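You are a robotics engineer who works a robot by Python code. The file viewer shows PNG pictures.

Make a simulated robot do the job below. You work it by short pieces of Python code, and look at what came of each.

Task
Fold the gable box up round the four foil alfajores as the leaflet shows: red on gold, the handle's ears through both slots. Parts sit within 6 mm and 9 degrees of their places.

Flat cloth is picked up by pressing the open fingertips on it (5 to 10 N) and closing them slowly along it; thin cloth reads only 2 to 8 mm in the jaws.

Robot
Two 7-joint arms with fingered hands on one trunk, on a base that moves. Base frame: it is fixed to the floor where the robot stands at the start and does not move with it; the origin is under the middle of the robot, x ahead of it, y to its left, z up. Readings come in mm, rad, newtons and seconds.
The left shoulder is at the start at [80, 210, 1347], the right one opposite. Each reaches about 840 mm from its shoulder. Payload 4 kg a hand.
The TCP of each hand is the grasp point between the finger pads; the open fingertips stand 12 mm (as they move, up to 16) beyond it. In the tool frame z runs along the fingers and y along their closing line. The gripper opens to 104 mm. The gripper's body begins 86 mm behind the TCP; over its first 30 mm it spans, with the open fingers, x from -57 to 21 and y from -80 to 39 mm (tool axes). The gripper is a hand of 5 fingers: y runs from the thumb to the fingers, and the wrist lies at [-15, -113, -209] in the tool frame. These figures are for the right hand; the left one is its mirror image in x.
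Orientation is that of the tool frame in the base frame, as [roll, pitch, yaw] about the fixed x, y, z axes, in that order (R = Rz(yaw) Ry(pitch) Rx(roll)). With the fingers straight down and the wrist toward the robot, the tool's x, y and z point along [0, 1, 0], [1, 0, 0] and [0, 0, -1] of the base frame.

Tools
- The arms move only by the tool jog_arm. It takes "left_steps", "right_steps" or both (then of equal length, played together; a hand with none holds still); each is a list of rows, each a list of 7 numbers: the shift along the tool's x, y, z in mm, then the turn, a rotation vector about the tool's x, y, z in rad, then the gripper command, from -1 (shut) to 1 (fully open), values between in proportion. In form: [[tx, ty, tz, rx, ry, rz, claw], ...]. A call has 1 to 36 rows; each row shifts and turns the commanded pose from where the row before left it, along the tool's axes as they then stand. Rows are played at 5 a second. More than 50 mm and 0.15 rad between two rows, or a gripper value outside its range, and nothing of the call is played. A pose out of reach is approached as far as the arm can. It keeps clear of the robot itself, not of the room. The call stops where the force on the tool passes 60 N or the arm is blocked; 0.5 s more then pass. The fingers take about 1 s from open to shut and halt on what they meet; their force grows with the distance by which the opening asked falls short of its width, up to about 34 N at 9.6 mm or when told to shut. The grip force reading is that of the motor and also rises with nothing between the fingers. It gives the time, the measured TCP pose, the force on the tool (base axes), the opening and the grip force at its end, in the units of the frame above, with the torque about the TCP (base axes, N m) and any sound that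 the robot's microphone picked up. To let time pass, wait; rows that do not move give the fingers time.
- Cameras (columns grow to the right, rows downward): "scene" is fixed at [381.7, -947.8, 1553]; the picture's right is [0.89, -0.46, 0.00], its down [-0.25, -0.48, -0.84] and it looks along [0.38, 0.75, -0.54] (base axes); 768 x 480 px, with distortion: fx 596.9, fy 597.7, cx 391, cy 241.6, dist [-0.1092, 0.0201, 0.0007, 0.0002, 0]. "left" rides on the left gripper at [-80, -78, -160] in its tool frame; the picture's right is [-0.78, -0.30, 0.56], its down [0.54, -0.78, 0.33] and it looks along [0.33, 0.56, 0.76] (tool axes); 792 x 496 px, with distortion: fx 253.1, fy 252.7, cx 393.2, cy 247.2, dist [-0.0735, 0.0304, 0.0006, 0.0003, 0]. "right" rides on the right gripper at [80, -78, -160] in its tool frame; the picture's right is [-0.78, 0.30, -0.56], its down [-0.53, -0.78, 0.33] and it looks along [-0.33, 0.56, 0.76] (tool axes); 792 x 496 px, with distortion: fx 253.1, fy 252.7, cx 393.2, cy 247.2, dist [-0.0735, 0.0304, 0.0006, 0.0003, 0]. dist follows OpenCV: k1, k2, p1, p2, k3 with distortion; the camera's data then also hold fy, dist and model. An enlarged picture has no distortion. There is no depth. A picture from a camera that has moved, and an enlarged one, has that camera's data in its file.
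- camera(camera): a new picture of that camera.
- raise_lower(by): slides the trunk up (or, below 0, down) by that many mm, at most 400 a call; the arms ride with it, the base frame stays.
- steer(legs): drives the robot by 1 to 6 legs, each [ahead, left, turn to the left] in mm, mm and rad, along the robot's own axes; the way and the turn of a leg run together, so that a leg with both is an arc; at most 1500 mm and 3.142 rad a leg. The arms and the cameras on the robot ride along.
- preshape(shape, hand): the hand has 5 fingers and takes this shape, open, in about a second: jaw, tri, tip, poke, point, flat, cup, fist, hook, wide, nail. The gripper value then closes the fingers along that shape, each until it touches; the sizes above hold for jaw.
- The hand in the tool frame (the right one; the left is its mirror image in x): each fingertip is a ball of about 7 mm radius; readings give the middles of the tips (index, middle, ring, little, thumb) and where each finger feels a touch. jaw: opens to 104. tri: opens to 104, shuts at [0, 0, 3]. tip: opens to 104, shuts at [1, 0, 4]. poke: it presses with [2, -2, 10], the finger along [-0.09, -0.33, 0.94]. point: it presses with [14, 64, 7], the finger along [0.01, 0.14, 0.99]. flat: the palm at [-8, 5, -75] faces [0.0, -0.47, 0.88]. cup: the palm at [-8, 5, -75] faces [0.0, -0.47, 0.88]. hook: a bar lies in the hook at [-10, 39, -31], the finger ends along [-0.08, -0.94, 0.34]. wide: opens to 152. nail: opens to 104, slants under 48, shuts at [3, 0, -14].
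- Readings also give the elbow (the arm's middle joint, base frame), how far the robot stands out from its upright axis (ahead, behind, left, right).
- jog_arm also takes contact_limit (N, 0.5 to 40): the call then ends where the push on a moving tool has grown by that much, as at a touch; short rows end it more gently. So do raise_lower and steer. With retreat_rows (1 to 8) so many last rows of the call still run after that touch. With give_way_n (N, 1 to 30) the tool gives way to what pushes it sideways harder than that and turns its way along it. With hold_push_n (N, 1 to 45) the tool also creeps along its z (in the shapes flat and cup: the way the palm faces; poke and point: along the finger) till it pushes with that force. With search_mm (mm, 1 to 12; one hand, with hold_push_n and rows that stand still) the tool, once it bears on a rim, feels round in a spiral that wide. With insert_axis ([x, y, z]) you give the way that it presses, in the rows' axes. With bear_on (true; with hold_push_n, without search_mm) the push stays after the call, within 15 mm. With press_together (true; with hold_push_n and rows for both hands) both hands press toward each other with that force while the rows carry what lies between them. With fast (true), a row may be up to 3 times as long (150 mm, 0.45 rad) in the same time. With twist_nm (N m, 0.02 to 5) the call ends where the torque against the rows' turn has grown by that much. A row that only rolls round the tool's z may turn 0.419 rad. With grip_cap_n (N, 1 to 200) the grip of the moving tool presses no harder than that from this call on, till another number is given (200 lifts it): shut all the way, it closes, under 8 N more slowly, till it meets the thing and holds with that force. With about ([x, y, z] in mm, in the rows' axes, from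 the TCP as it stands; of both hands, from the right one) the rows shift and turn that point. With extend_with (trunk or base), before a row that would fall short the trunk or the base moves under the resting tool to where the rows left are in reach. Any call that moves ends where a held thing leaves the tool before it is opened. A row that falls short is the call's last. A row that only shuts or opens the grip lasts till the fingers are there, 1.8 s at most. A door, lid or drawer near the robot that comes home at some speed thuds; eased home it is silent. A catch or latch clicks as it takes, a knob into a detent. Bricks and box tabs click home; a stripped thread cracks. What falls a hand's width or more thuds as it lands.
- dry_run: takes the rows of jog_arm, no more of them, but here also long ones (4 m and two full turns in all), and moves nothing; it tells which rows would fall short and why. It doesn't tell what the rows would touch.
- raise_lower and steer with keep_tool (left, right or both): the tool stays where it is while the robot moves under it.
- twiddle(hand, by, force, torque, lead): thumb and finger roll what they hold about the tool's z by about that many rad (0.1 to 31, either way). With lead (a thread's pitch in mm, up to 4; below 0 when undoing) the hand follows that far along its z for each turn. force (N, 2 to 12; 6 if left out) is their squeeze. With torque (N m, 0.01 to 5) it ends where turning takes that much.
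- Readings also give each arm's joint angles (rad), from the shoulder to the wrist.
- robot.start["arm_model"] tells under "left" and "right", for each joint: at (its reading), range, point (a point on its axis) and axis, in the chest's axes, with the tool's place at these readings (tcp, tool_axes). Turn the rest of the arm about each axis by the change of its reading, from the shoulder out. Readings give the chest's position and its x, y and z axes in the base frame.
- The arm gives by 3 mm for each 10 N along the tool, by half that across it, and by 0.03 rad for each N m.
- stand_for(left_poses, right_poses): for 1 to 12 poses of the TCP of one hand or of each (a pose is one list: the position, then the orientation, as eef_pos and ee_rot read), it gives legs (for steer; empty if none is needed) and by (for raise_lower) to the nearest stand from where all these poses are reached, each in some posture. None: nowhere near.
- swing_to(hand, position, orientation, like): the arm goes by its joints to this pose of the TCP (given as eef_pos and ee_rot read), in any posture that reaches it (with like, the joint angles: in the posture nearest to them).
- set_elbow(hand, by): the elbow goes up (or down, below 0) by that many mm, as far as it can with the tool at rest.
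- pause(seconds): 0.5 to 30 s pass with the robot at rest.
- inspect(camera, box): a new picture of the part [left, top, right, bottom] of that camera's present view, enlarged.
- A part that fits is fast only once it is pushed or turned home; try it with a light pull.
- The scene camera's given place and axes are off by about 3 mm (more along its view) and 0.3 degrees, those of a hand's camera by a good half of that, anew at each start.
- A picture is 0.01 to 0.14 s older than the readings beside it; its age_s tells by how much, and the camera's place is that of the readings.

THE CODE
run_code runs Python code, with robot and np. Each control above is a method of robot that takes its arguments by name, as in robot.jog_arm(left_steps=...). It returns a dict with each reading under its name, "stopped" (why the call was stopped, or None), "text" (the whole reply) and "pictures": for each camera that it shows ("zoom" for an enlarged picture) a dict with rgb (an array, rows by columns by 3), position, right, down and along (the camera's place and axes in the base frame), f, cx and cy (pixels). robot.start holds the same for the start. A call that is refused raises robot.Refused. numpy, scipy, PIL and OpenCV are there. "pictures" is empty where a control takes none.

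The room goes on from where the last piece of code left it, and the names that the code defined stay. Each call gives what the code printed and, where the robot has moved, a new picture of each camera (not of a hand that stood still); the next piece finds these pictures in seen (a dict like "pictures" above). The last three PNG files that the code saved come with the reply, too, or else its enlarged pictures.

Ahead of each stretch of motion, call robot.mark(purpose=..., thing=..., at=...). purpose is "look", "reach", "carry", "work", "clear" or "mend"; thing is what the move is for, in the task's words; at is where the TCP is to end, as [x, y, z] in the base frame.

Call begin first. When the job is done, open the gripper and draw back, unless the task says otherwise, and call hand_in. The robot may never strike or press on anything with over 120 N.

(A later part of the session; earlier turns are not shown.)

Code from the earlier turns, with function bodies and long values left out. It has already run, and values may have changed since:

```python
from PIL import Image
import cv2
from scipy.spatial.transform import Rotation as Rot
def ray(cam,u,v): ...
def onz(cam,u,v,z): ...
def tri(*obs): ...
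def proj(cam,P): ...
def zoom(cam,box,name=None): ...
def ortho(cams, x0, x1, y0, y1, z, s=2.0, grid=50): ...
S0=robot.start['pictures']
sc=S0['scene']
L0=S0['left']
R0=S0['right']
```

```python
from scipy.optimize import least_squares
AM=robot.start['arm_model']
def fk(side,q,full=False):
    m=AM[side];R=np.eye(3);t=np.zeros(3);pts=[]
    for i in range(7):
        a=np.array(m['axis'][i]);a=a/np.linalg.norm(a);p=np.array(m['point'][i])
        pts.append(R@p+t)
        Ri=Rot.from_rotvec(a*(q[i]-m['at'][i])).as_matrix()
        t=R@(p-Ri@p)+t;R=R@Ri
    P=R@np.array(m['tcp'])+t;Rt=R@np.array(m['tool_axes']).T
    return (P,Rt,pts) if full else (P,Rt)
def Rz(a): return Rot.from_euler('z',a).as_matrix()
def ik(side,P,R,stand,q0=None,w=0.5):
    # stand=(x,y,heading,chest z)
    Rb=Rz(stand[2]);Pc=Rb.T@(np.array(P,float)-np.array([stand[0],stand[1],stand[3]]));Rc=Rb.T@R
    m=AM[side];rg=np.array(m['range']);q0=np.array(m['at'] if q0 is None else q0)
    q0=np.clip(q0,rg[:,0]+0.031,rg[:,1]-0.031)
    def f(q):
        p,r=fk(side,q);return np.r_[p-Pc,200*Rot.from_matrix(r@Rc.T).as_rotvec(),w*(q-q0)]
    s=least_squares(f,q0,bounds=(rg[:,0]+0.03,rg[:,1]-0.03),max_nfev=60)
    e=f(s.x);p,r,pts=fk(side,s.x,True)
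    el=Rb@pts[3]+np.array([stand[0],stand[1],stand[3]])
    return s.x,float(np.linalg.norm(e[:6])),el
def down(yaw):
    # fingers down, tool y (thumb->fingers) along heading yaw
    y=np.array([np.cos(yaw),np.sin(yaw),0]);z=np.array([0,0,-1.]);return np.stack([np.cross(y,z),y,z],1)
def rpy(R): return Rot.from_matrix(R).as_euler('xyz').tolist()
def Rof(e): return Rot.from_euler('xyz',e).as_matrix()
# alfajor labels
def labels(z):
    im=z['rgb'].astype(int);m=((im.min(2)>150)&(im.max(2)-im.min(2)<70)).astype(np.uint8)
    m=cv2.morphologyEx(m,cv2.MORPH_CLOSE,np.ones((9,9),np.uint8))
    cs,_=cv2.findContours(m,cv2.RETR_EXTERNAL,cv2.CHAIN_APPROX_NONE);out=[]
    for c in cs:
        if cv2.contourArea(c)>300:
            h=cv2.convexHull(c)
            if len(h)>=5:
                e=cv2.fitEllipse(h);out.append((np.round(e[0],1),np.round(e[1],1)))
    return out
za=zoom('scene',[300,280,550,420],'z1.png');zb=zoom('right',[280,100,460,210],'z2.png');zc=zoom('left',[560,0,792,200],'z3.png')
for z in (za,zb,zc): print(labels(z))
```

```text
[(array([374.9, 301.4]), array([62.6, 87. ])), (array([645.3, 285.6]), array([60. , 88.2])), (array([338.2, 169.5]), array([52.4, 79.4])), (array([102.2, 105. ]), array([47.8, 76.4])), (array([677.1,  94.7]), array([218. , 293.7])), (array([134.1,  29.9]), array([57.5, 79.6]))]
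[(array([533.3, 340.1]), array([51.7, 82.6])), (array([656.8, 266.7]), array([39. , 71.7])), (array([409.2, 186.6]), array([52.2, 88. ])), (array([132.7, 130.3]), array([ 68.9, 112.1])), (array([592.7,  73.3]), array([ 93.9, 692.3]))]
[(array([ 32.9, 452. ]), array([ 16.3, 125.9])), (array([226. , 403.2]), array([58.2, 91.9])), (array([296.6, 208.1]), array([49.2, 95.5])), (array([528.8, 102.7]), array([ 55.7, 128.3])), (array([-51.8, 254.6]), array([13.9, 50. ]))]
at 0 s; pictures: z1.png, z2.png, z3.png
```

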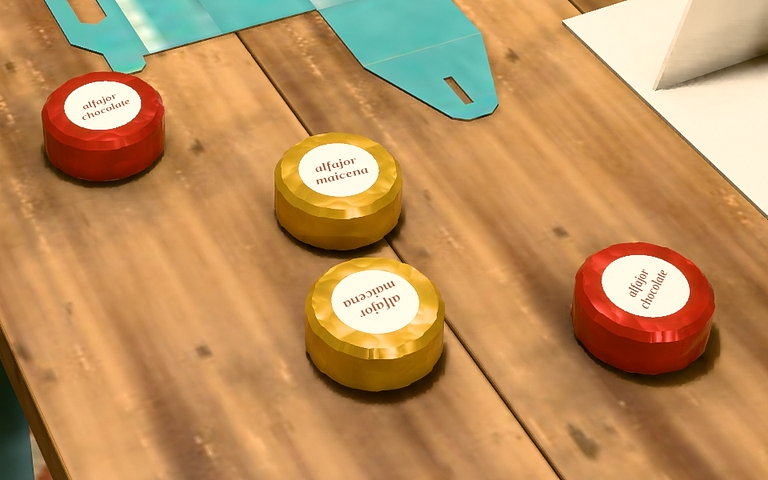

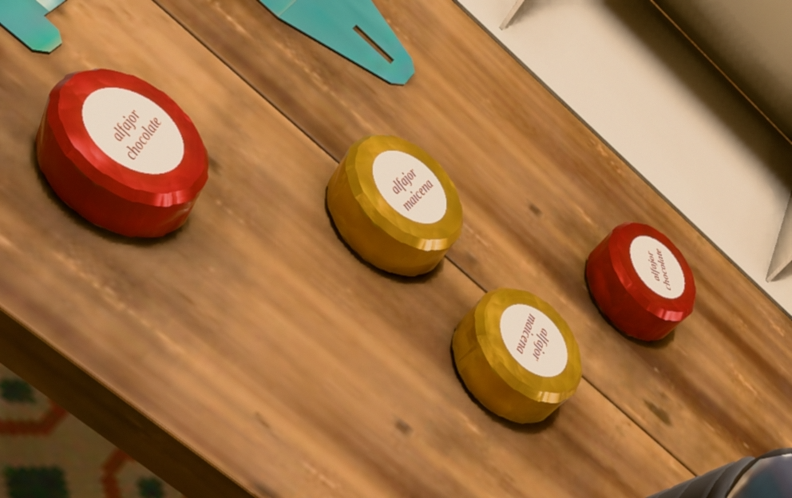

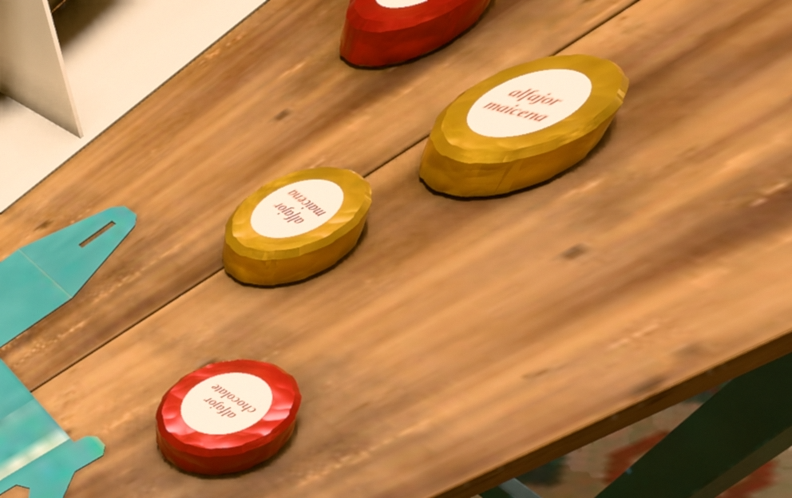

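```python
obs={'red1':[(za,102.2,105),(zb,132.7,130.3),(zc,226,403.2)],'gold1':[(za,338.2,169.5),(zb,409.2,186.6),(zc,296.6,208.1)],'gold2':[(za,374.9,301.4),(zb,533.3,340.1),(zc,528.8,102.7)],'red2':[(za,645.3,285.6),(zb,656.8,266.7)]}
ALF={}
for k,o in obs.items():
    p,e=tri(*o);ALF[k]=p;print(k,p,e,[tri(o[i],o[j])[0] for i in range(len(o)) for j in range(i)],[onz(*x,893)[:2] for x in o])
D=np.radians
for st in [(900,400,D(-60),1200),(900,390,D(-70),1180),(920,420,D(-50),1180),(900,360,D(-80),1180)]:
    print(st)
    for nm,P,yaws in [('red2',[855,-435,878],(-80,-60,-45)),('gold2',[722,-385,878],(-90,-60)),('red1',[665,-176,878],(-90,-45,0)),('near',[884,-2,880],(-3,-25)),('nearhi',[884,-2,960],(-3,-25)),('far',[881,-77,880],(-3,-25))]:
        for y in yaws:
            q,e,el=ik('right',P,down(D(y)),st);print('  ',nm,y,round(e,1),np.round(q,2).tolist(),el)
```

```text
red1 [ 666.  -176.   892.7] [4.2, 0.8, 4.0] [array([ 662. , -178.1,  894.7]), array([ 665.9, -175.4,  892.6]), array([ 670.9, -176.4,  889.7])] [array([ 661.3, -178.1]), array([ 666. , -176.8]), array([ 670.2, -175.8])]
gold1 [ 760.1 -286.3  892.1] [3.5, 0.5, 3.4] [array([ 757.1, -287.3,  892.8]), array([ 760.1, -285.9,  891.9]), array([ 764.7, -287.4,  890. ])] [array([ 755.5, -289.2]), array([ 759.3, -286.7]), array([ 763.5, -286.2])]
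gold2 [ 728.8 -382.1  891.5] [3.6, 0.6, 3.1] [array([ 726.5, -382.6,  891.9]), array([ 728.7, -382.1,  891.1]), array([ 732.5, -383.3,  890.2])] [array([ 724. , -385.4]), array([ 727.9, -381.9]), array([ 731.5, -381.7])]
red2 [ 855.  -435.5  891.1] [1.6, 1.6] [array([ 855. , -435.5,  891.1])] [array([ 852. , -438.4]), array([ 854.7, -434.5])]
(900, 400, np.float64(-1.0471975511965976), 1200)
   red2 -80 0.0 [0.43, 1.11, -0.09, 0.52, 0.11, -0.99, -0.05] [ 779.2  -30.4 1049.5]
   red2 -60 0.0 [0.48, 1.2, -0.01, 0.34, 0.35, -0.98, -0.58] [ 769.7  -44.2 1074.8]
   red2 -45 4.4 [0.51, 1.35, 0.07, 0.06, 0.46, -0.97, -0.98] [ 763.1  -59.3 1114.5]
   gold2 -90 0.0 [0.63, 0.87, -0.01, 0.95, 0.07, -1.18, -0.1] [735.   12.6 992.7]
   gold2 -60 0.0 [0.71, 0.99, 0.04, 0.74, 0.41, -1.25, -0.77] [ 714.1   -7.8 1019.9]
   red1 -90 0.0 [0.76, 0.3, 0.14, 1.85, 0.18, -1.54, -0.33] [744.1 159.8 908. ]
   red1 -45 0.0 [0.93, 0.5, 0.13, 1.56, 0.58, -1.83, -1.09] [709.7 109.9 928.4]
   red1 0 0.0 [1.23, 0.8, -0.46, 1.15, 1.02, -1.98, -1.59] [619.5  80.7 978. ]
   near -3 0.0 [0.74, 0.09, -0.29, 2.1, 0.74, -1.98, -1.08] [750.3 221.7 899.9]
   near -25 0.0 [0.52, -0.06, -0.08, 2.24, 0.56, -1.78, -0.82] [755.8 267.  902.2]
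   nearhi -3 0.0 [1.19, 0.48, -0.82, 2.18, 1.13, -1.98, -0.62] [667.9 137.2 928.4]
   nearhi -25 0.0 [1.12, 0.32, -0.74, 2.33, 0.82, -1.98, -0.4] [700.9 168.2 911.4]
   far -3 0.0 [0.56, 0.31, -0.08, 1.83, 0.73, -1.96, -1.12] [752.9 154.3 909.1]
   far -25 0.0 [0.54, 0.19, -0.07, 1.99, 0.59, -1.79, -0.83] [755.5 192.  902. ]
(900, 390, np.float64(-1.2217304763960306), 1180)
   red2 -80 0.0 [0.21, 1.25, -0.14, 0.31, 0.13, -0.92, 0.0] [ 764.6  -30.9 1068.9]
   red2 -60 1.3 [0.26, 1.38, -0.02, 0.06, 0.35, -0.87, -0.57] [ 756.4  -43.6 1104.3]
   red2 -45 14.5 [0.29, 1.38, 0.06, 0.06, 0.44, -0.94, -0.91] [ 749.   -43.9 1103.6]
   gold2 -90 0.0 [0.42, 0.95, -0.07, 0.88, 0.07, -1.18, -0.02] [711.3  13.3 991. ]
   gold2 -60 0.0 [0.49, 1.07, -0.0, 0.67, 0.41, -1.23, -0.7] [ 693.5   -4.5 1018.3]
   red1 -90 0.0 [0.59, 0.37, 0.02, 1.84, 0.15, -1.58, -0.21] [709.1 159.5 893.2]
   red1 -45 0.0 [0.74, 0.55, 0.04, 1.57, 0.59, -1.81, -0.97] [678.2 116.4 914.1]
   red1 0 0.0 [0.96, 0.83, -0.41, 1.15, 1.02, -1.98, -1.51] [602.6  79.  965.3]
   near -3 0.0 [0.39, 0.21, -0.22, 2.06, 0.74, -1.97, -0.94] [723.8 202.7 882.9]
   near -25 0.0 [0.37, 0.08, -0.24, 2.2, 0.53, -1.81, -0.66] [725.1 242.3 879.8]
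   nearhi -3 0.0 [0.77, 0.57, -0.68, 2.11, 1.11, -1.98, -0.52] [656.5 114.  920.4]
   nearhi -25 0.0 [0.7, 0.46, -0.63, 2.26, 0.82, -1.98, -0.26] [677.3 137.5 905. ]
   far -3 0.0 [0.38, 0.42, -0.18, 1.78, 0.76, -1.93, -1.01] [722.9 142.1 898.4]
   far -25 0.0 [0.37, 0.3, -0.19, 1.94, 0.59, -1.78, -0.7] [724.6 175.8 888.1]
(920, 420, np.float64(-0.8726646259971648), 1180)
   red2 -80 0.0 [0.69, 1.1, -0.03, 0.61, 0.13, -1.07, -0.17] [ 811.6  -31.5 1026.2]
   red2 -60 0.0 [0.74, 1.2, 0.02, 0.42, 0.36, -1.08, -0.66] [ 799.5  -45.8 1053.4]
   red2 -45 1.7 [0.77, 1.38, 0.08, 0.06, 0.47, -1.06, -1.04] [ 789.8  -63.7 1104.5]
   gold2 -90 0.0 [0.88, 0.92, 0.05, 0.94, 0.1, -1.23, -0.23] [770.5   3.3 982.9]
   gold2 -60 0.0 [0.96, 1.06, 0.08, 0.68, 0.41, -1.31, -0.86] [ 745.   -17.1 1016.4]
   red1 -90 0.0 [0.99, 0.41, 0.26, 1.79, 0.22, -1.63, -0.49] [785.3 127.5 897.5]
   red1 -45 0.0 [1.18, 0.62, 0.19, 1.47, 0.56, -1.92, -1.19] [739.9  84.6 924.6]
   red1 0 0.0 [1.55, 0.93, -0.61, 1.05, 1.17, -1.98, -1.65] [628.9  82.1 988.1]
   near -3 0.0 [-1.09, -0.56, 1.69, 2.12, 1.22, -1.72, -0.88] [650.7 211.1 925.4]
   near -25 0.4 [0.67, -0.0, 0.2, 2.27, 0.68, -1.98, -0.94] [813.  245.9 880.4]
   nearhi -3 0.0 [1.64, 0.63, -0.91, 2.18, 1.38, -1.98, -0.63] [664.7 139.9 931.4]
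   nearhi -25 0.0 [1.67, 0.51, -0.88, 2.34, 1.14, -1.98, -0.37] [690.2 162.7 911.9]
   far -3 0.0 [1.3, 0.41, -0.57, 1.85, 0.98, -1.98, -1.07] [740.7 145.4 899.1]
   far -25 0.0 [0.75, 0.24, 0.09, 2.01, 0.65, -1.96, -0.94] [808.5 174.3 884.3]
(900, 360, np.float64(-1.3962634015954636), 1180)
   red2 -80 0.0 [-0.0, 1.3, -0.17, 0.22, 0.14, -0.88, 0.05] [ 753.6  -32.7 1082.6]
   red2 -60 4.2 [0.04, 1.38, -0.03, 0.06, 0.34, -0.85, -0.52] [ 744.5  -40.6 1104. ]
   red2 -45 16.9 [0.08, 1.38, 0.05, 0.06, 0.43, -0.91, -0.87] [ 737.   -41.2 1103.3]
   gold2 -90 0.0 [0.22, 0.96, -0.12, 0.87, 0.07, -1.18, 0.04] [693.2  13.5 992.5]
   gold2 -60 0.0 [0.29, 1.06, -0.04, 0.68, 0.42, -1.21, -0.65] [ 677.5   -2.9 1017.2]
   red1 -90 0.0 [0.43, 0.36, -0.09, 1.85, 0.13, -1.57, -0.12] [683.5 164.2 892.6]
   red1 -45 0.0 [0.56, 0.53, -0.04, 1.6, 0.61, -1.78, -0.9] [655.8 123.5 911.5]
   red1 0 0.0 [0.72, 0.8, -0.36, 1.19, 0.98, -1.98, -1.48] [595.7  77.4 959.3]
   near -3 0.0 [0.24, 0.23, -0.33, 2.03, 0.73, -1.91, -0.87] [697.6 196.7 884.3]
   near -25 0.0 [0.22, 0.1, -0.37, 2.17, 0.5, -1.76, -0.58] [699.5 234.8 880.1]
   nearhi -3 0.0 [0.45, 0.56, -0.61, 2.09, 1.04, -1.98, -0.5] [655.8 109.5 918.5]
   nearhi -25 0.0 [0.35, 0.46, -0.54, 2.24, 0.73, -1.98, -0.24] [676.2 133.8 903.9]
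   far -3 0.0 [0.21, 0.44, -0.27, 1.76, 0.77, -1.87, -0.94] [698.  137.8 900.7]
   far -25 0.0 [0.21, 0.32, -0.3, 1.92, 0.58, -1.73, -0.62] [698.8 170.4 890. ]
at 0 s; pictures: none, as the robot has not moved
```

```python
for st in [(930,400,D(-60),1270),(950,400,D(-62),1260),(940,420,D(-50),1250)]:
    print(st)
    for nm,P,yaws in [('red2',[855,-435,878],(-82,)),('red2hi',[855,-435,940],(-82,)),('gold2',[729,-382,878],(-90,)),('gold1',[760,-286,878],(-90,-60)),('red1',[666,-176,878],(-90,-60)),('near',[884,-2,880],(-25,-50)),('nearhi',[884,-2,960],(-25,-50)),('far',[881,-77,880],(-25,-45)),('farhi',[881,-77,960],(-25,-45))]:
        for y in yaws:
            q,e,el=ik('right',P,down(D(y)),st);print('  ',nm,y,round(e,1),np.round(q,2).tolist(),el)
```

```text
(930, 400, np.float64(-1.0471975511965976), 1270)
   red2 -82 0.0 [0.47, 1.08, -0.09, 0.35, 0.13, -0.78, -0.08] [ 798.6  -26.  1111.2]
   red2hi -82 0.0 [0.48, 1.08, -0.07, 0.54, 0.11, -0.98, -0.07] [ 797.7  -27.3 1113.2]
   gold2 -90 0.0 [0.66, 0.81, 0.01, 0.82, 0.1, -0.99, -0.18] [ 759.1   26.4 1049.8]
   gold1 -90 0.0 [0.6, 0.47, 0.04, 1.35, 0.06, -1.18, -0.12] [779.2 111.2 993.8]
   gold1 -60 0.0 [0.71, 0.57, 0.06, 1.2, 0.42, -1.31, -0.78] [ 761.4   85.7 1007.2]
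   red1 -90 0.0 [0.8, 0.21, 0.18, 1.68, 0.25, -1.31, -0.46] [778.8 184.6 973.1]
   red1 -60 0.0 [0.93, 0.36, 0.19, 1.5, 0.5, -1.55, -1.04] [756.7 146.6 982.8]
   near -25 0.0 [0.58, -0.22, 0.01, 2.09, 0.6, -1.6, -1.1] [792.3 312.6 981.7]
   near -50 0.0 [0.56, -0.4, -0.08, 2.2, 0.36, -1.29, -0.67] [ 790.3  362.6 1001.2]
   nearhi -25 0.0 [0.6, -0.03, -0.01, 2.25, 0.63, -1.89, -0.89] [789.5 258.1 971.2]
   nearhi -50 0.0 [0.54, -0.21, -0.08, 2.39, 0.35, -1.63, -0.51] [787.  309.1 980.7]
   far -25 0.0 [0.6, 0.05, -0.02, 1.86, 0.59, -1.63, -1.07] [787.5 232.8 969.8]
   far -45 0.0 [0.56, -0.07, -0.05, 1.97, 0.44, -1.43, -0.74] [788.2 269.7 972.5]
   farhi -25 0.0 [0.6, 0.21, -0.03, 2.0, 0.63, -1.88, -0.89] [783.5 184.8 973. ]
   farhi -45 0.0 [0.56, 0.1, -0.05, 2.13, 0.44, -1.72, -0.59] [786.2 217.7 969.9]
(950, 400, np.float64(-1.0821041362364843), 1260)
   red2 -82 0.0 [0.46, 1.1, -0.09, 0.33, 0.15, -0.79, -0.12] [ 806.5  -25.2 1107.9]
   red2hi -82 0.0 [0.47, 1.11, -0.08, 0.52, 0.13, -0.99, -0.1] [ 805.5  -27.  1111. ]
   gold2 -90 0.0 [0.66, 0.85, 0.01, 0.79, 0.12, -1.0, -0.21] [ 766.    24.9 1047.1]
   gold1 -90 0.0 [0.6, 0.5, 0.04, 1.34, 0.08, -1.2, -0.16] [787.9 108.  987.7]
   gold1 -60 0.0 [0.71, 0.61, 0.05, 1.18, 0.43, -1.33, -0.8] [ 768.7   82.5 1002.7]
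   red1 -90 0.0 [0.81, 0.26, 0.18, 1.66, 0.26, -1.35, -0.49] [786.5 176.7 965.6]
   red1 -60 0.0 [0.93, 0.41, 0.17, 1.48, 0.51, -1.58, -1.05] [761.4 140.7 977.3]
   near -25 0.0 [0.59, -0.18, 0.02, 2.09, 0.62, -1.67, -1.12] [809.8 305.5 968.5]
   near -50 0.0 [0.57, -0.36, -0.05, 2.21, 0.41, -1.36, -0.72] [810.7 357.7 986.6]
   nearhi -25 0.0 [0.62, 0.02, 0.0, 2.25, 0.67, -1.96, -0.91] [803.4 246.3 960. ]
   nearhi -50 0.0 [0.56, -0.15, -0.05, 2.39, 0.4, -1.72, -0.55] [805.1 297.3 966.5]
   far -25 0.0 [0.61, 0.09, -0.01, 1.86, 0.61, -1.69, -1.09] [800.6 227.2 959.8]
   far -45 0.0 [0.57, -0.04, -0.04, 1.98, 0.46, -1.49, -0.77] [803.5 264.4 961.3]
   farhi -25 0.0 [0.61, 0.26, -0.02, 1.99, 0.66, -1.93, -0.9] [794.1 177.1 965.2]
   farhi -45 0.0 [0.57, 0.15, -0.04, 2.12, 0.48, -1.77, -0.61] [798.9 209.1 960.8]
(940, 420, np.float64(-0.8726646259971648), 1250)
   red2 -82 0.0 [0.71, 1.05, -0.03, 0.46, 0.14, -0.88, -0.19] [ 824.6  -24.  1084.3]
   red2hi -82 0.0 [0.71, 1.08, -0.02, 0.61, 0.12, -1.05, -0.16] [ 824.6  -29.4 1092.7]
   gold2 -90 0.0 [0.9, 0.85, 0.07, 0.82, 0.12, -1.05, -0.29] [ 788.7   18.4 1037.3]
   gold1 -90 0.0 [0.81, 0.51, 0.14, 1.37, 0.09, -1.25, -0.26] [817.5  98.4 978.7]
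   gold1 -60 0.0 [0.94, 0.62, 0.14, 1.2, 0.41, -1.4, -0.87] [794.9  71.3 995.3]
   red1 -90 0.0 [1.01, 0.31, 0.3, 1.65, 0.27, -1.41, -0.59] [813.4 155.5 958.7]
   red1 -60 0.0 [1.15, 0.46, 0.26, 1.45, 0.49, -1.65, -1.13] [783.6 120.2 972.9]
   near -25 0.0 [0.76, -0.17, 0.19, 2.12, 0.68, -1.76, -1.18] [837.4 295.4 957.8]
   near -50 0.0 [0.74, -0.37, 0.12, 2.25, 0.51, -1.44, -0.79] [837.2 351.7 977.1]
   nearhi -25 0.0 [-0.81, -0.39, 1.61, 2.27, 1.01, -1.77, -0.7] [716.4 252.5 972.9]
   nearhi -50 0.0 [0.75, -0.13, 0.14, 2.42, 0.52, -1.81, -0.63] [835.1 283.4 955.2]
   far -25 0.0 [0.78, 0.1, 0.14, 1.89, 0.63, -1.78, -1.15] [831.6 217.  949.9]
   far -45 0.0 [0.73, -0.04, 0.13, 2.01, 0.51, -1.57, -0.84] [833.2 256.3 951.2]
   farhi -25 0.0 [1.09, 0.28, -0.21, 2.01, 0.75, -1.98, -0.9] [801.  168.1 956.8]
   farhi -45 0.0 [0.75, 0.17, 0.12, 2.15, 0.52, -1.87, -0.69] [830.4 195.8 951.3]
at 0 s; pictures: none, as the robot has not moved
```

```python
ST={}
def upd(r):
    for k,v in r.items():
        if k not in('pictures','text'): ST[k]=v
    return r
upd(robot.start)
def leg(a,b):
    th=b[2]-a[2];d=Rz(-a[2])[:2,:2]@(np.array(b[:2])-np.array(a[:2]))
    if abs(th)<1e-6: return [d[0],d[1],0.0]
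    V=np.array([[np.sin(th),-(1-np.cos(th))],[1-np.cos(th),np.sin(th)]])/th
    v=np.linalg.solve(V,d);return [float(v[0]),float(v[1]),float(th)]
p0=ST['robot x, y, heading'];p1=(540,430,D(-22));p2=(930,400,D(-60))
legs=[leg(p0,p1),leg(p1,p2)];print(legs)
robot.mark(purpose='reach',thing='the leaflet and the alfajores, from the side of the table',at=[807,-78,1104])
r=upd(robot.steer(legs=legs));print(r['text'])
```

```text
[[447.28865892956907, 525.4868140061806, -0.3849724354387525], [319.8484831943938, 237.5516606050183, -0.6632251157578452]]
clock: 6.5
left_eef_pos: [1276.7, -2.7, 1145.6]
left_ee_rot: [-3.141, -0.002, 0.537]
left_force: [0.3, 0.1, -0.2]
left_torque: [-0.04, 0.0, -0.01]
left_finger_gap: 103.8
left_finger_force: 0.2
left_shape: jaw
left_fingertips: [[-6.6, 57.7, 2.3], [11.3, 59.3, 3.6], [27.9, 60.0, -0.2], [42.9, 57.0, -18.5], [-0.1, -59.5, 2.4]]
left_joint angles: [-0.218, 0.724, -0.103, 1.754, -0.126, -1.854, 0.243]
left_elbow: [1205.8, 273.2, 1106.5]
right_eef_pos: [809.0, -71.7, 1103.4]
right_ee_rot: [-3.139, 0.0, 0.537]
right_force: [0.7, 0.5, 0.2]
right_torque: [-0.01, 0.02, 0.01]
right_finger_gap: 103.6
right_finger_force: 0.1
right_shape: jaw
right_fingertips: [[5.4, 58.6, 3.4], [-11.3, 58.8, 4.8], [-27.7, 59.4, 0.0], [-43.3, 57.0, -19.3], [0.0, -59.5, 1.5]]
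right_joint angles: [0.688, 0.29, 0.079, 2.262, 0.457, -2.014, -0.456]
right_elbow: [774.5, 167.3, 1051.3]
trunk travel left (down, up): [-722.0, 118.0]
robot x, y, heading: [923.9, 407.1, -1.032]
stands out: [610.0, 270.0, 286.0, 407.0]
chest position: [925.1, 404.9, 1346.4]
chest axes: [[0.5122, -0.8589, -0.0025], [0.8589, 0.5122, 0.0005], [0.0009, -0.0024, 1.0]]
at 6 s; pictures: scene, right, left
```

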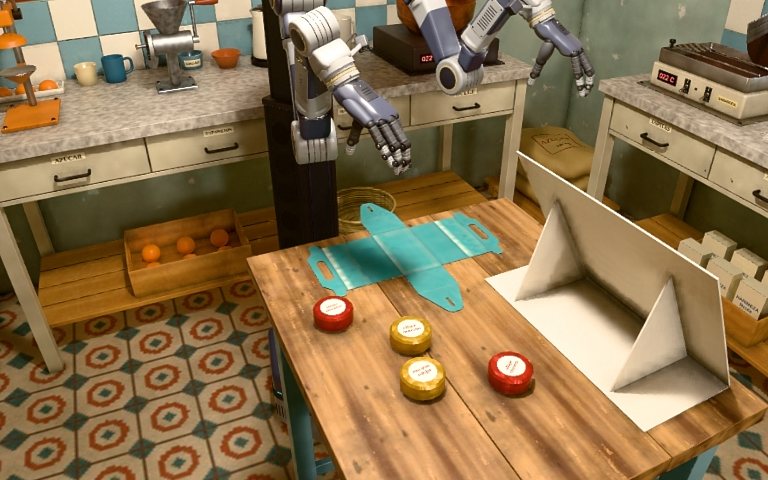

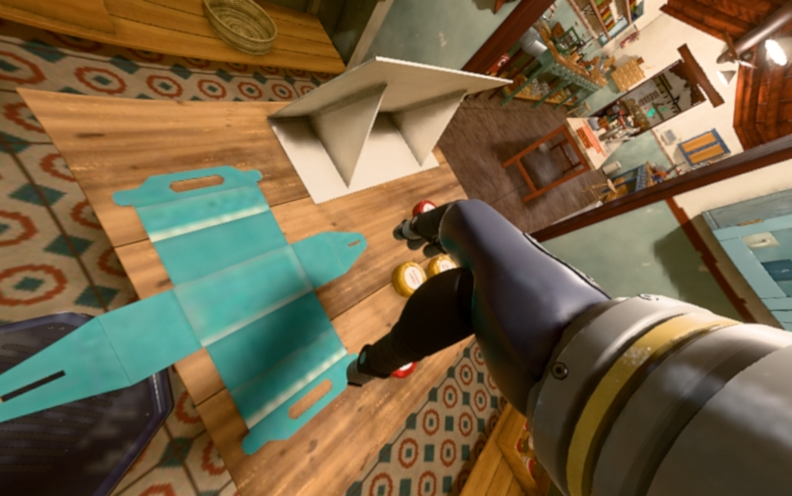

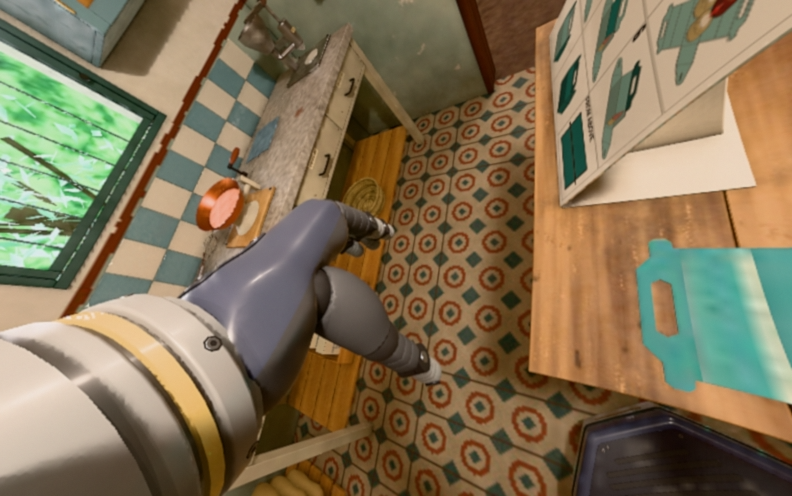

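```python
def pose(side): return np.array(ST[side+'_eef_pos'],float),Rof(ST[side+'_ee_rot'])
def stand():
    x,y,h=ST['robot x, y, heading'];c=ST['chest position'];return (c[0],c[1],h,c[2])
def camfor(side,P,R):
    c0=S0[side];P0=np.array(robot.start[side+'_eef_pos']);R0_=Rof(robot.start[side+'_ee_rot'])
    c=dict(c0);c['position']=P+R@R0_.T@(c0['position']-P0)
    for k in('right','down','along'): c[k]=R@R0_.T@c0[k]
    return c
def tilt(R,ax,a): return R@Rot.from_rotvec(np.eye(3)[ax]*a).as_matrix()
LC=np.array([[1155,-200,866],[1155,-620,866],[1018,-195,1120],[1014,-615,1120]],float)
for P,yaw,t in [([1340,-110,1170],-105,-25),([1340,-130,1170],-115,-30),([1330,-130,1190],-110,-35)]:
    R=tilt(down(D(yaw)),0,D(t));c=camfor('left',np.array(P,float),R);d=c['position']-LC.mean(0)
    q,e,el=ik('left',P,R,stand(),ST['left_joint angles'])
    print(R[:,2].round(2).tolist(),c['position'],round(d@[.88,0,.47]/np.linalg.norm(d),2),proj(c,LC).round().tolist(),round(e,1),q.round(2).tolist())
sR=seen['right']
z=zoom('right',[90,130,400,480],'z1.png')
```

```text
[-0.11, -0.41, -0.91] [1297.4   44.2 1281.9] 0.56 [[588.0, 290.0], [464.0, 214.0], [635.0, 76.0], [456.0, 108.0]] 0.0 [-0.04, 0.86, 0.18, 1.28, 0.67, -1.39, -0.79]
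[-0.21, -0.45, -0.87] [1328.7   37.6 1269.4] 0.6 [[587.0, 309.0], [451.0, 247.0], [597.0, 106.0], [437.0, 148.0]] 0.0 [-0.06, 0.96, 0.3, 1.05, 0.78, -1.42, -1.05]
[-0.2, -0.54, -0.82] [1306.9   43.6 1276.2] 0.57 [[615.0, 341.0], [474.0, 260.0], [633.0, 129.0], [465.0, 160.0]] 0.0 [-0.08, 0.88, 0.29, 1.21, 0.82, -1.33, -0.95]
at 6 s; pictures: z1.png
```

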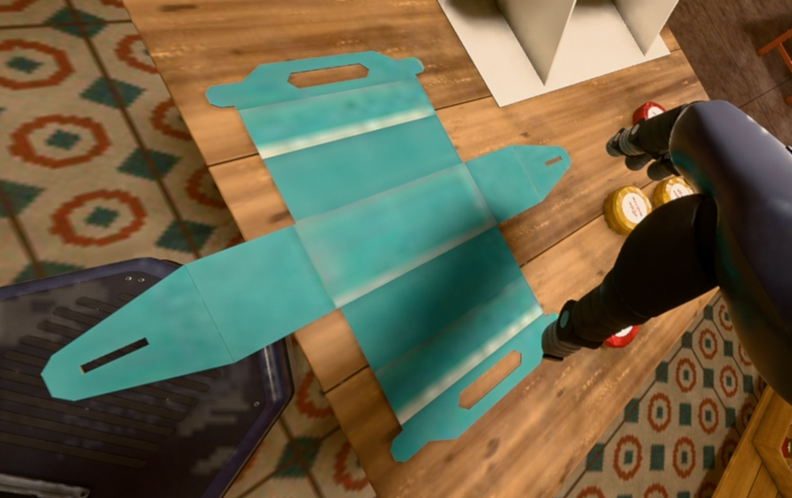

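```python
from scipy.spatial.transform import Slerp
CLAW={'left':1.0,'right':1.0}
def rows_from(P0,R0,poses):
    rows=[];P=np.array(P0,float);R=R0
    for (p,r,c) in poses:
        rows.append([float(v) for v in np.r_[R.T@(np.array(p)-P),Rot.from_matrix(R.T@r).as_rotvec(),c]]);P=np.array(p,float);R=r
    return rows
def seg(a,b,n=None,v=40,w=0.13,ease=False):
    (p0,r0,c0),(p1,r1,c1)=a,b;p0=np.array(p0,float);p1=np.array(p1,float)
    rv=Rot.from_matrix(r0.T@r1).as_rotvec()
    if n is None: n=max(1,int(np.ceil(max(np.linalg.norm(p1-p0)/v,np.linalg.norm(rv)/w)*(1.25 if ease else 1))))
    out=[]
    for i in range(1,n+1):
        t=i/n
        if ease: t=0.5*t+0.5*(3*t*t-2*t**3)
        out.append((p0+(p1-p0)*t,r0@Rot.from_rotvec(rv*t).as_matrix(),c0+(c1-c0)*t))
    return out
def cur(side): return (*pose(side),CLAW[side])
def path(side,wps,start=None):
    a=start or cur(side);out=[]
    for wp in wps:
        kw=wp[3] if len(wp)>3 else {}
        b=(np.array(wp[0],float),wp[1],wp[2]);out+=seg(a,b,**kw);a=b
    return out
def brief(r):
    print('t',r['clock'],'stopped',r['stopped'])
    for s in('left','right'):
        print(' ',s,r[s+'_eef_pos'],r[s+'_ee_rot'],'F',r[s+'_force'],'gap',r[s+'_finger_gap'],'gf',r[s+'_finger_force'],'el',r[s+'_elbow'])
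    for l in r['text'].split('\n'):
        k=l.split(':')[0]
        if k not in robot.start or 'touch' in k: print('  >',l)
def play(left=None,right=None,quiet=False,**kw):
    a={};n=max(len(left or []),len(right or []))
    for s,ps in(('left',left),('right',right)):
        if ps:
            ps=list(ps)+[ps[-1]]*(n-len(ps));a[s+'_steps']=rows_from(*pose(s),ps)
    r=upd(robot.jog_arm(**a,**kw))
    for s,ps in(('left',left),('right',right)):
        if ps: CLAW[s]=ps[-1][2]
    if not quiet: brief(r)
    return r
def dry(left=None,right=None):
    a={};n=max(len(left or []),len(right or []))
    for s,ps in(('left',left),('right',right)):
        if ps:
            ps=list(ps)+[ps[-1]]*(n-len(ps));a[s+'_steps']=rows_from(*pose(s),ps)
    r=robot.dry_run(**a);print(r['text']);return r
P=[1340,-110,1170];R=tilt(down(D(-105)),0,D(-25))
robot.mark(purpose='look',thing='the leaflet',at=P)
r=play(left=path('left',[(P,R,1.0,dict(ease=True))]))
zL=zoom('left',[430,60,660,310],'z1.png')
```

```text
t 9.1 stopped None
  left [1340.0, -110.4, 1169.3] [2.709, -0.001, -0.26] F [-1.1, 0.0, 0.0] gap 103.8 gf 0.1 el [1260.2, 265.0, 1134.4]
  right [808.8, -71.4, 1103.4] [-3.139, 0.0, 0.537] F [-0.1, 0.1, -0.6] gap 103.6 gf 0.0 el [774.5, 167.3, 1051.3]
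  > left joints allow a turn about the tool's z of: [1.396, -3.142]
at 9 s; pictures: scene, left, z1.png
```

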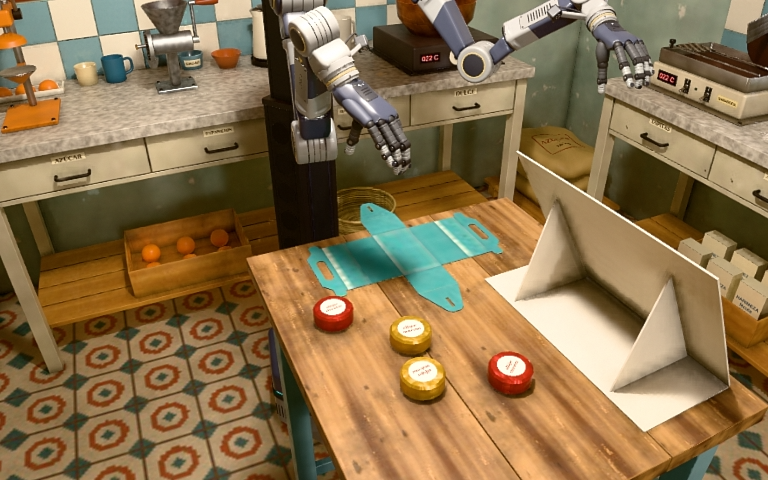

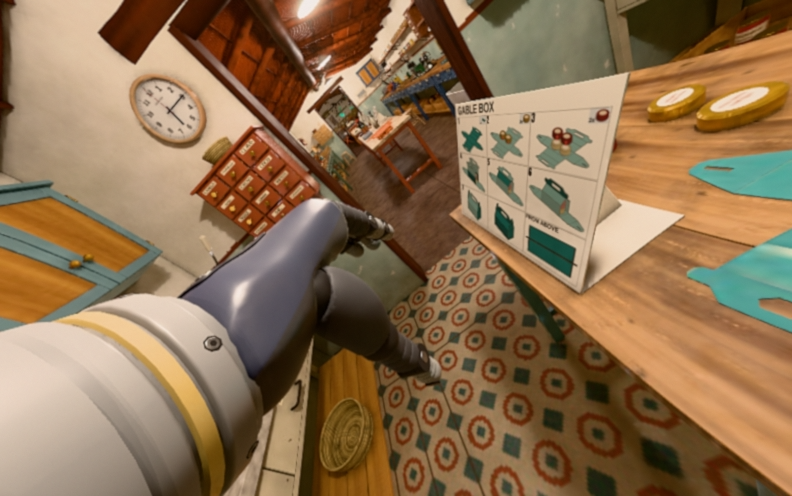

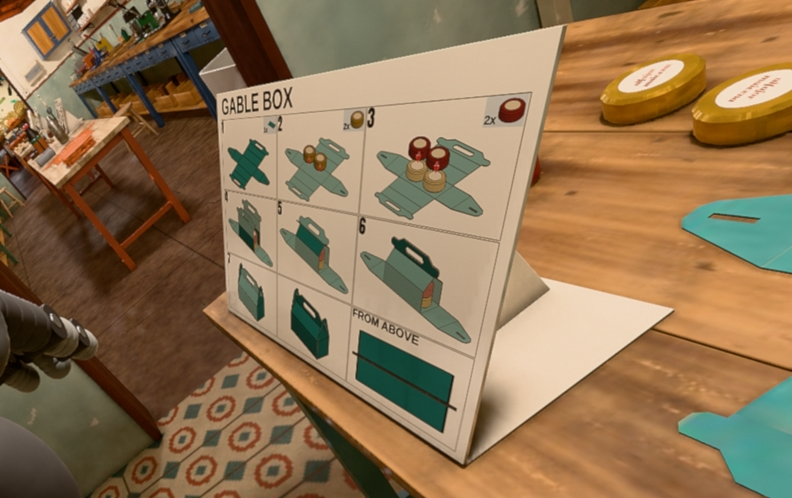

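```python
cpx=[(216,92),(566,26),(466,463),(228,312)]  # TL TR BR BL in zL
dirs=[ray(zL,*p) for p in cpx]
W,H=2100,1450
sheet=np.zeros((H,W,3),np.uint8)
for box in ([450,85,582,168],[450,140,582,223],[450,190,582,273],[520,65,652,148],[520,125,652,208],[510,200,642,300]):
    z=zoom('left',box)
    src=np.array([proj(z,o+d*500)[0] for o,d in dirs],np.float32)
    Hm=cv2.getPerspectiveTransform(src,np.array([[0,0],[W,0],[W,H],[0,H]],np.float32))
    w=cv2.warpPerspective(z['rgb'],Hm,(W,H),flags=cv2.INTER_CUBIC);m=cv2.warpPerspective(np.ones(z['rgb'].shape[:2],np.uint8),Hm,(W,H))
    m=cv2.erode(m,np.ones((15,15),np.uint8))>0
    sheet[m]=w[m]
Image.fromarray(sheet[:620]).save('z1.png');Image.fromarray(sheet[560:1030]).save('z2.png');Image.fromarray(sheet[980:]).save('z3.png')
```

```text
at 9 s; pictures: none, as the robot has not moved
```

View /workdir/runs/start0/z1.png

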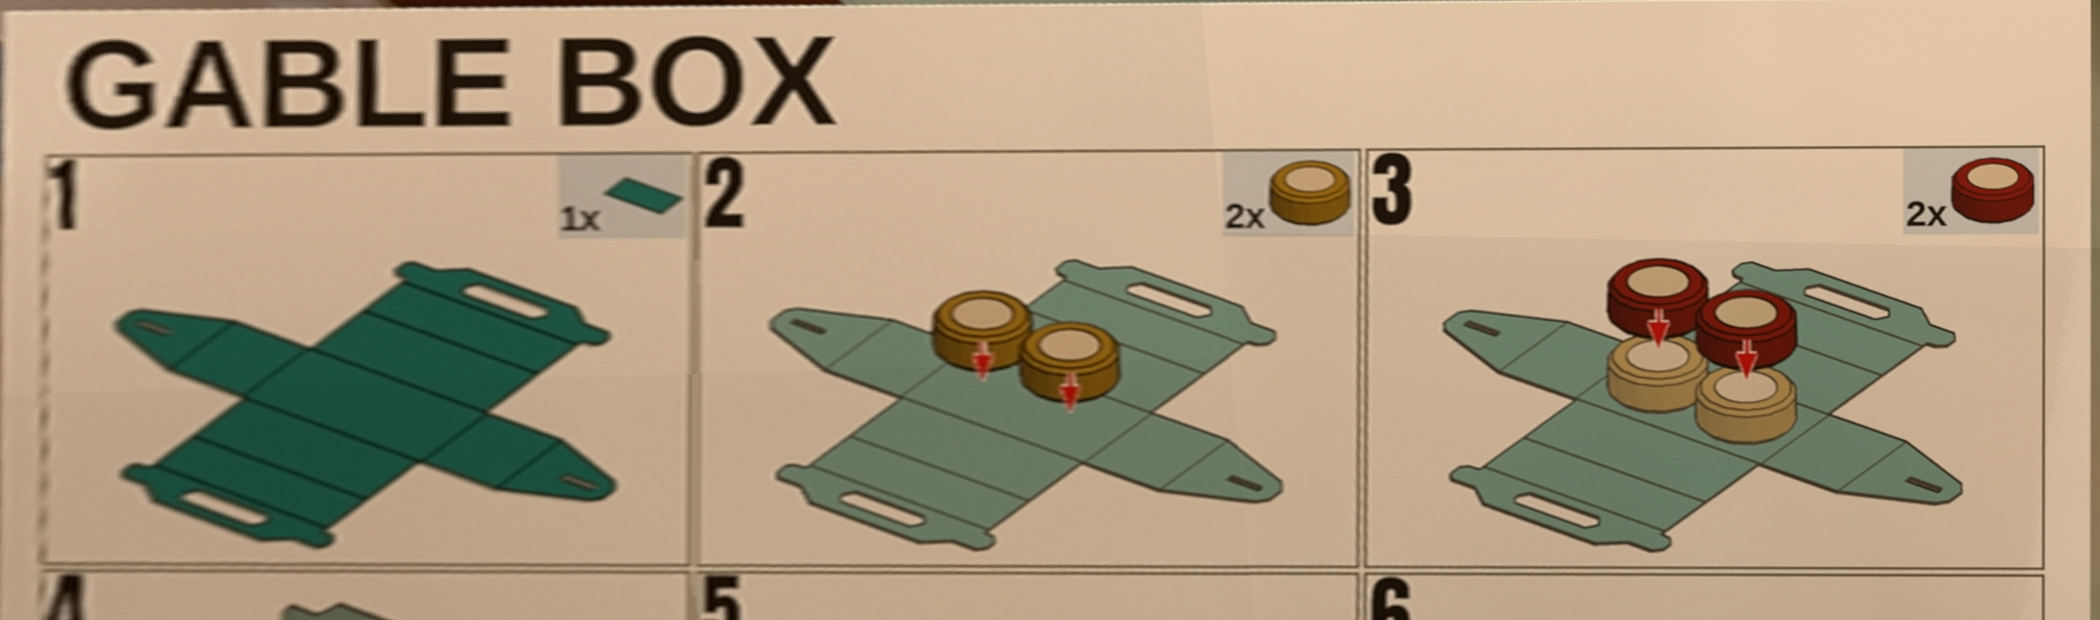

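View /workdir/runs/start0/z2.png

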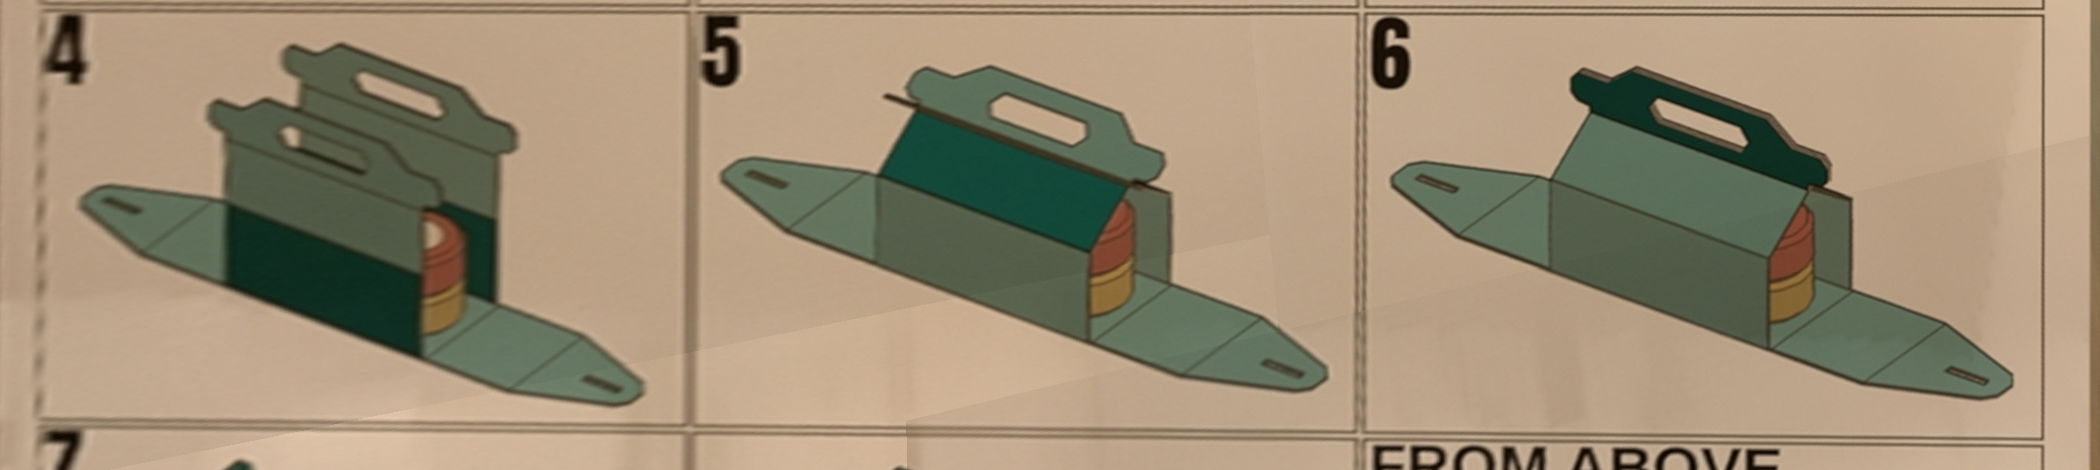

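View /workdir/runs/start0/z3.png

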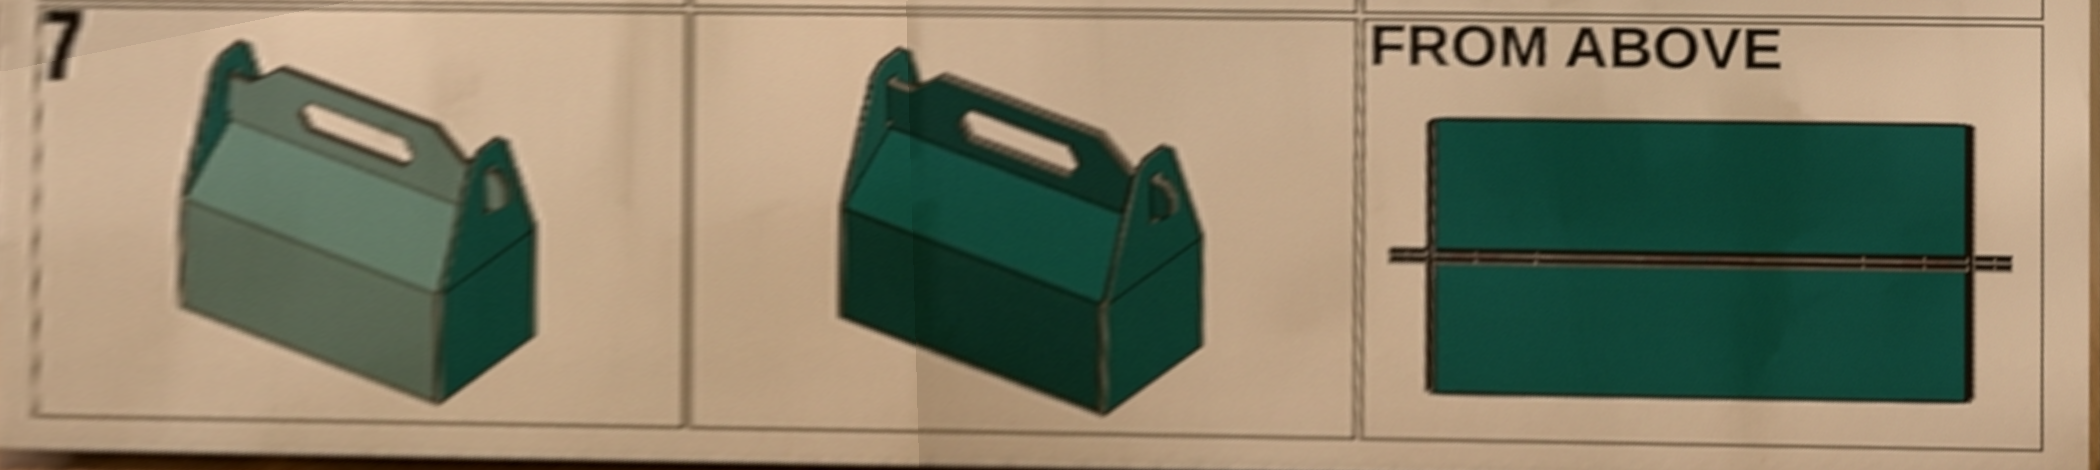

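```python
tilesR=[zoom('right',[x,y,x+150,y+94]) for x in (0,120,240) for y in (150,225,300,375)]
tilesS=[zoom('scene',[x,y,x+128,y+80]) for x in (295,385) for y in (195,245)]
ZT=865
o=ortho(tilesR,660,1100,-270,190,ZT,s=2.5,grid=50);Image.fromarray(o).save('z1.png')
o2=ortho(tilesS,660,1100,-270,190,ZT,s=2.5,grid=50);Image.fromarray(o2).save('z2.png')
```

```text
at 9 s; pictures: z1.png, z2.png
```

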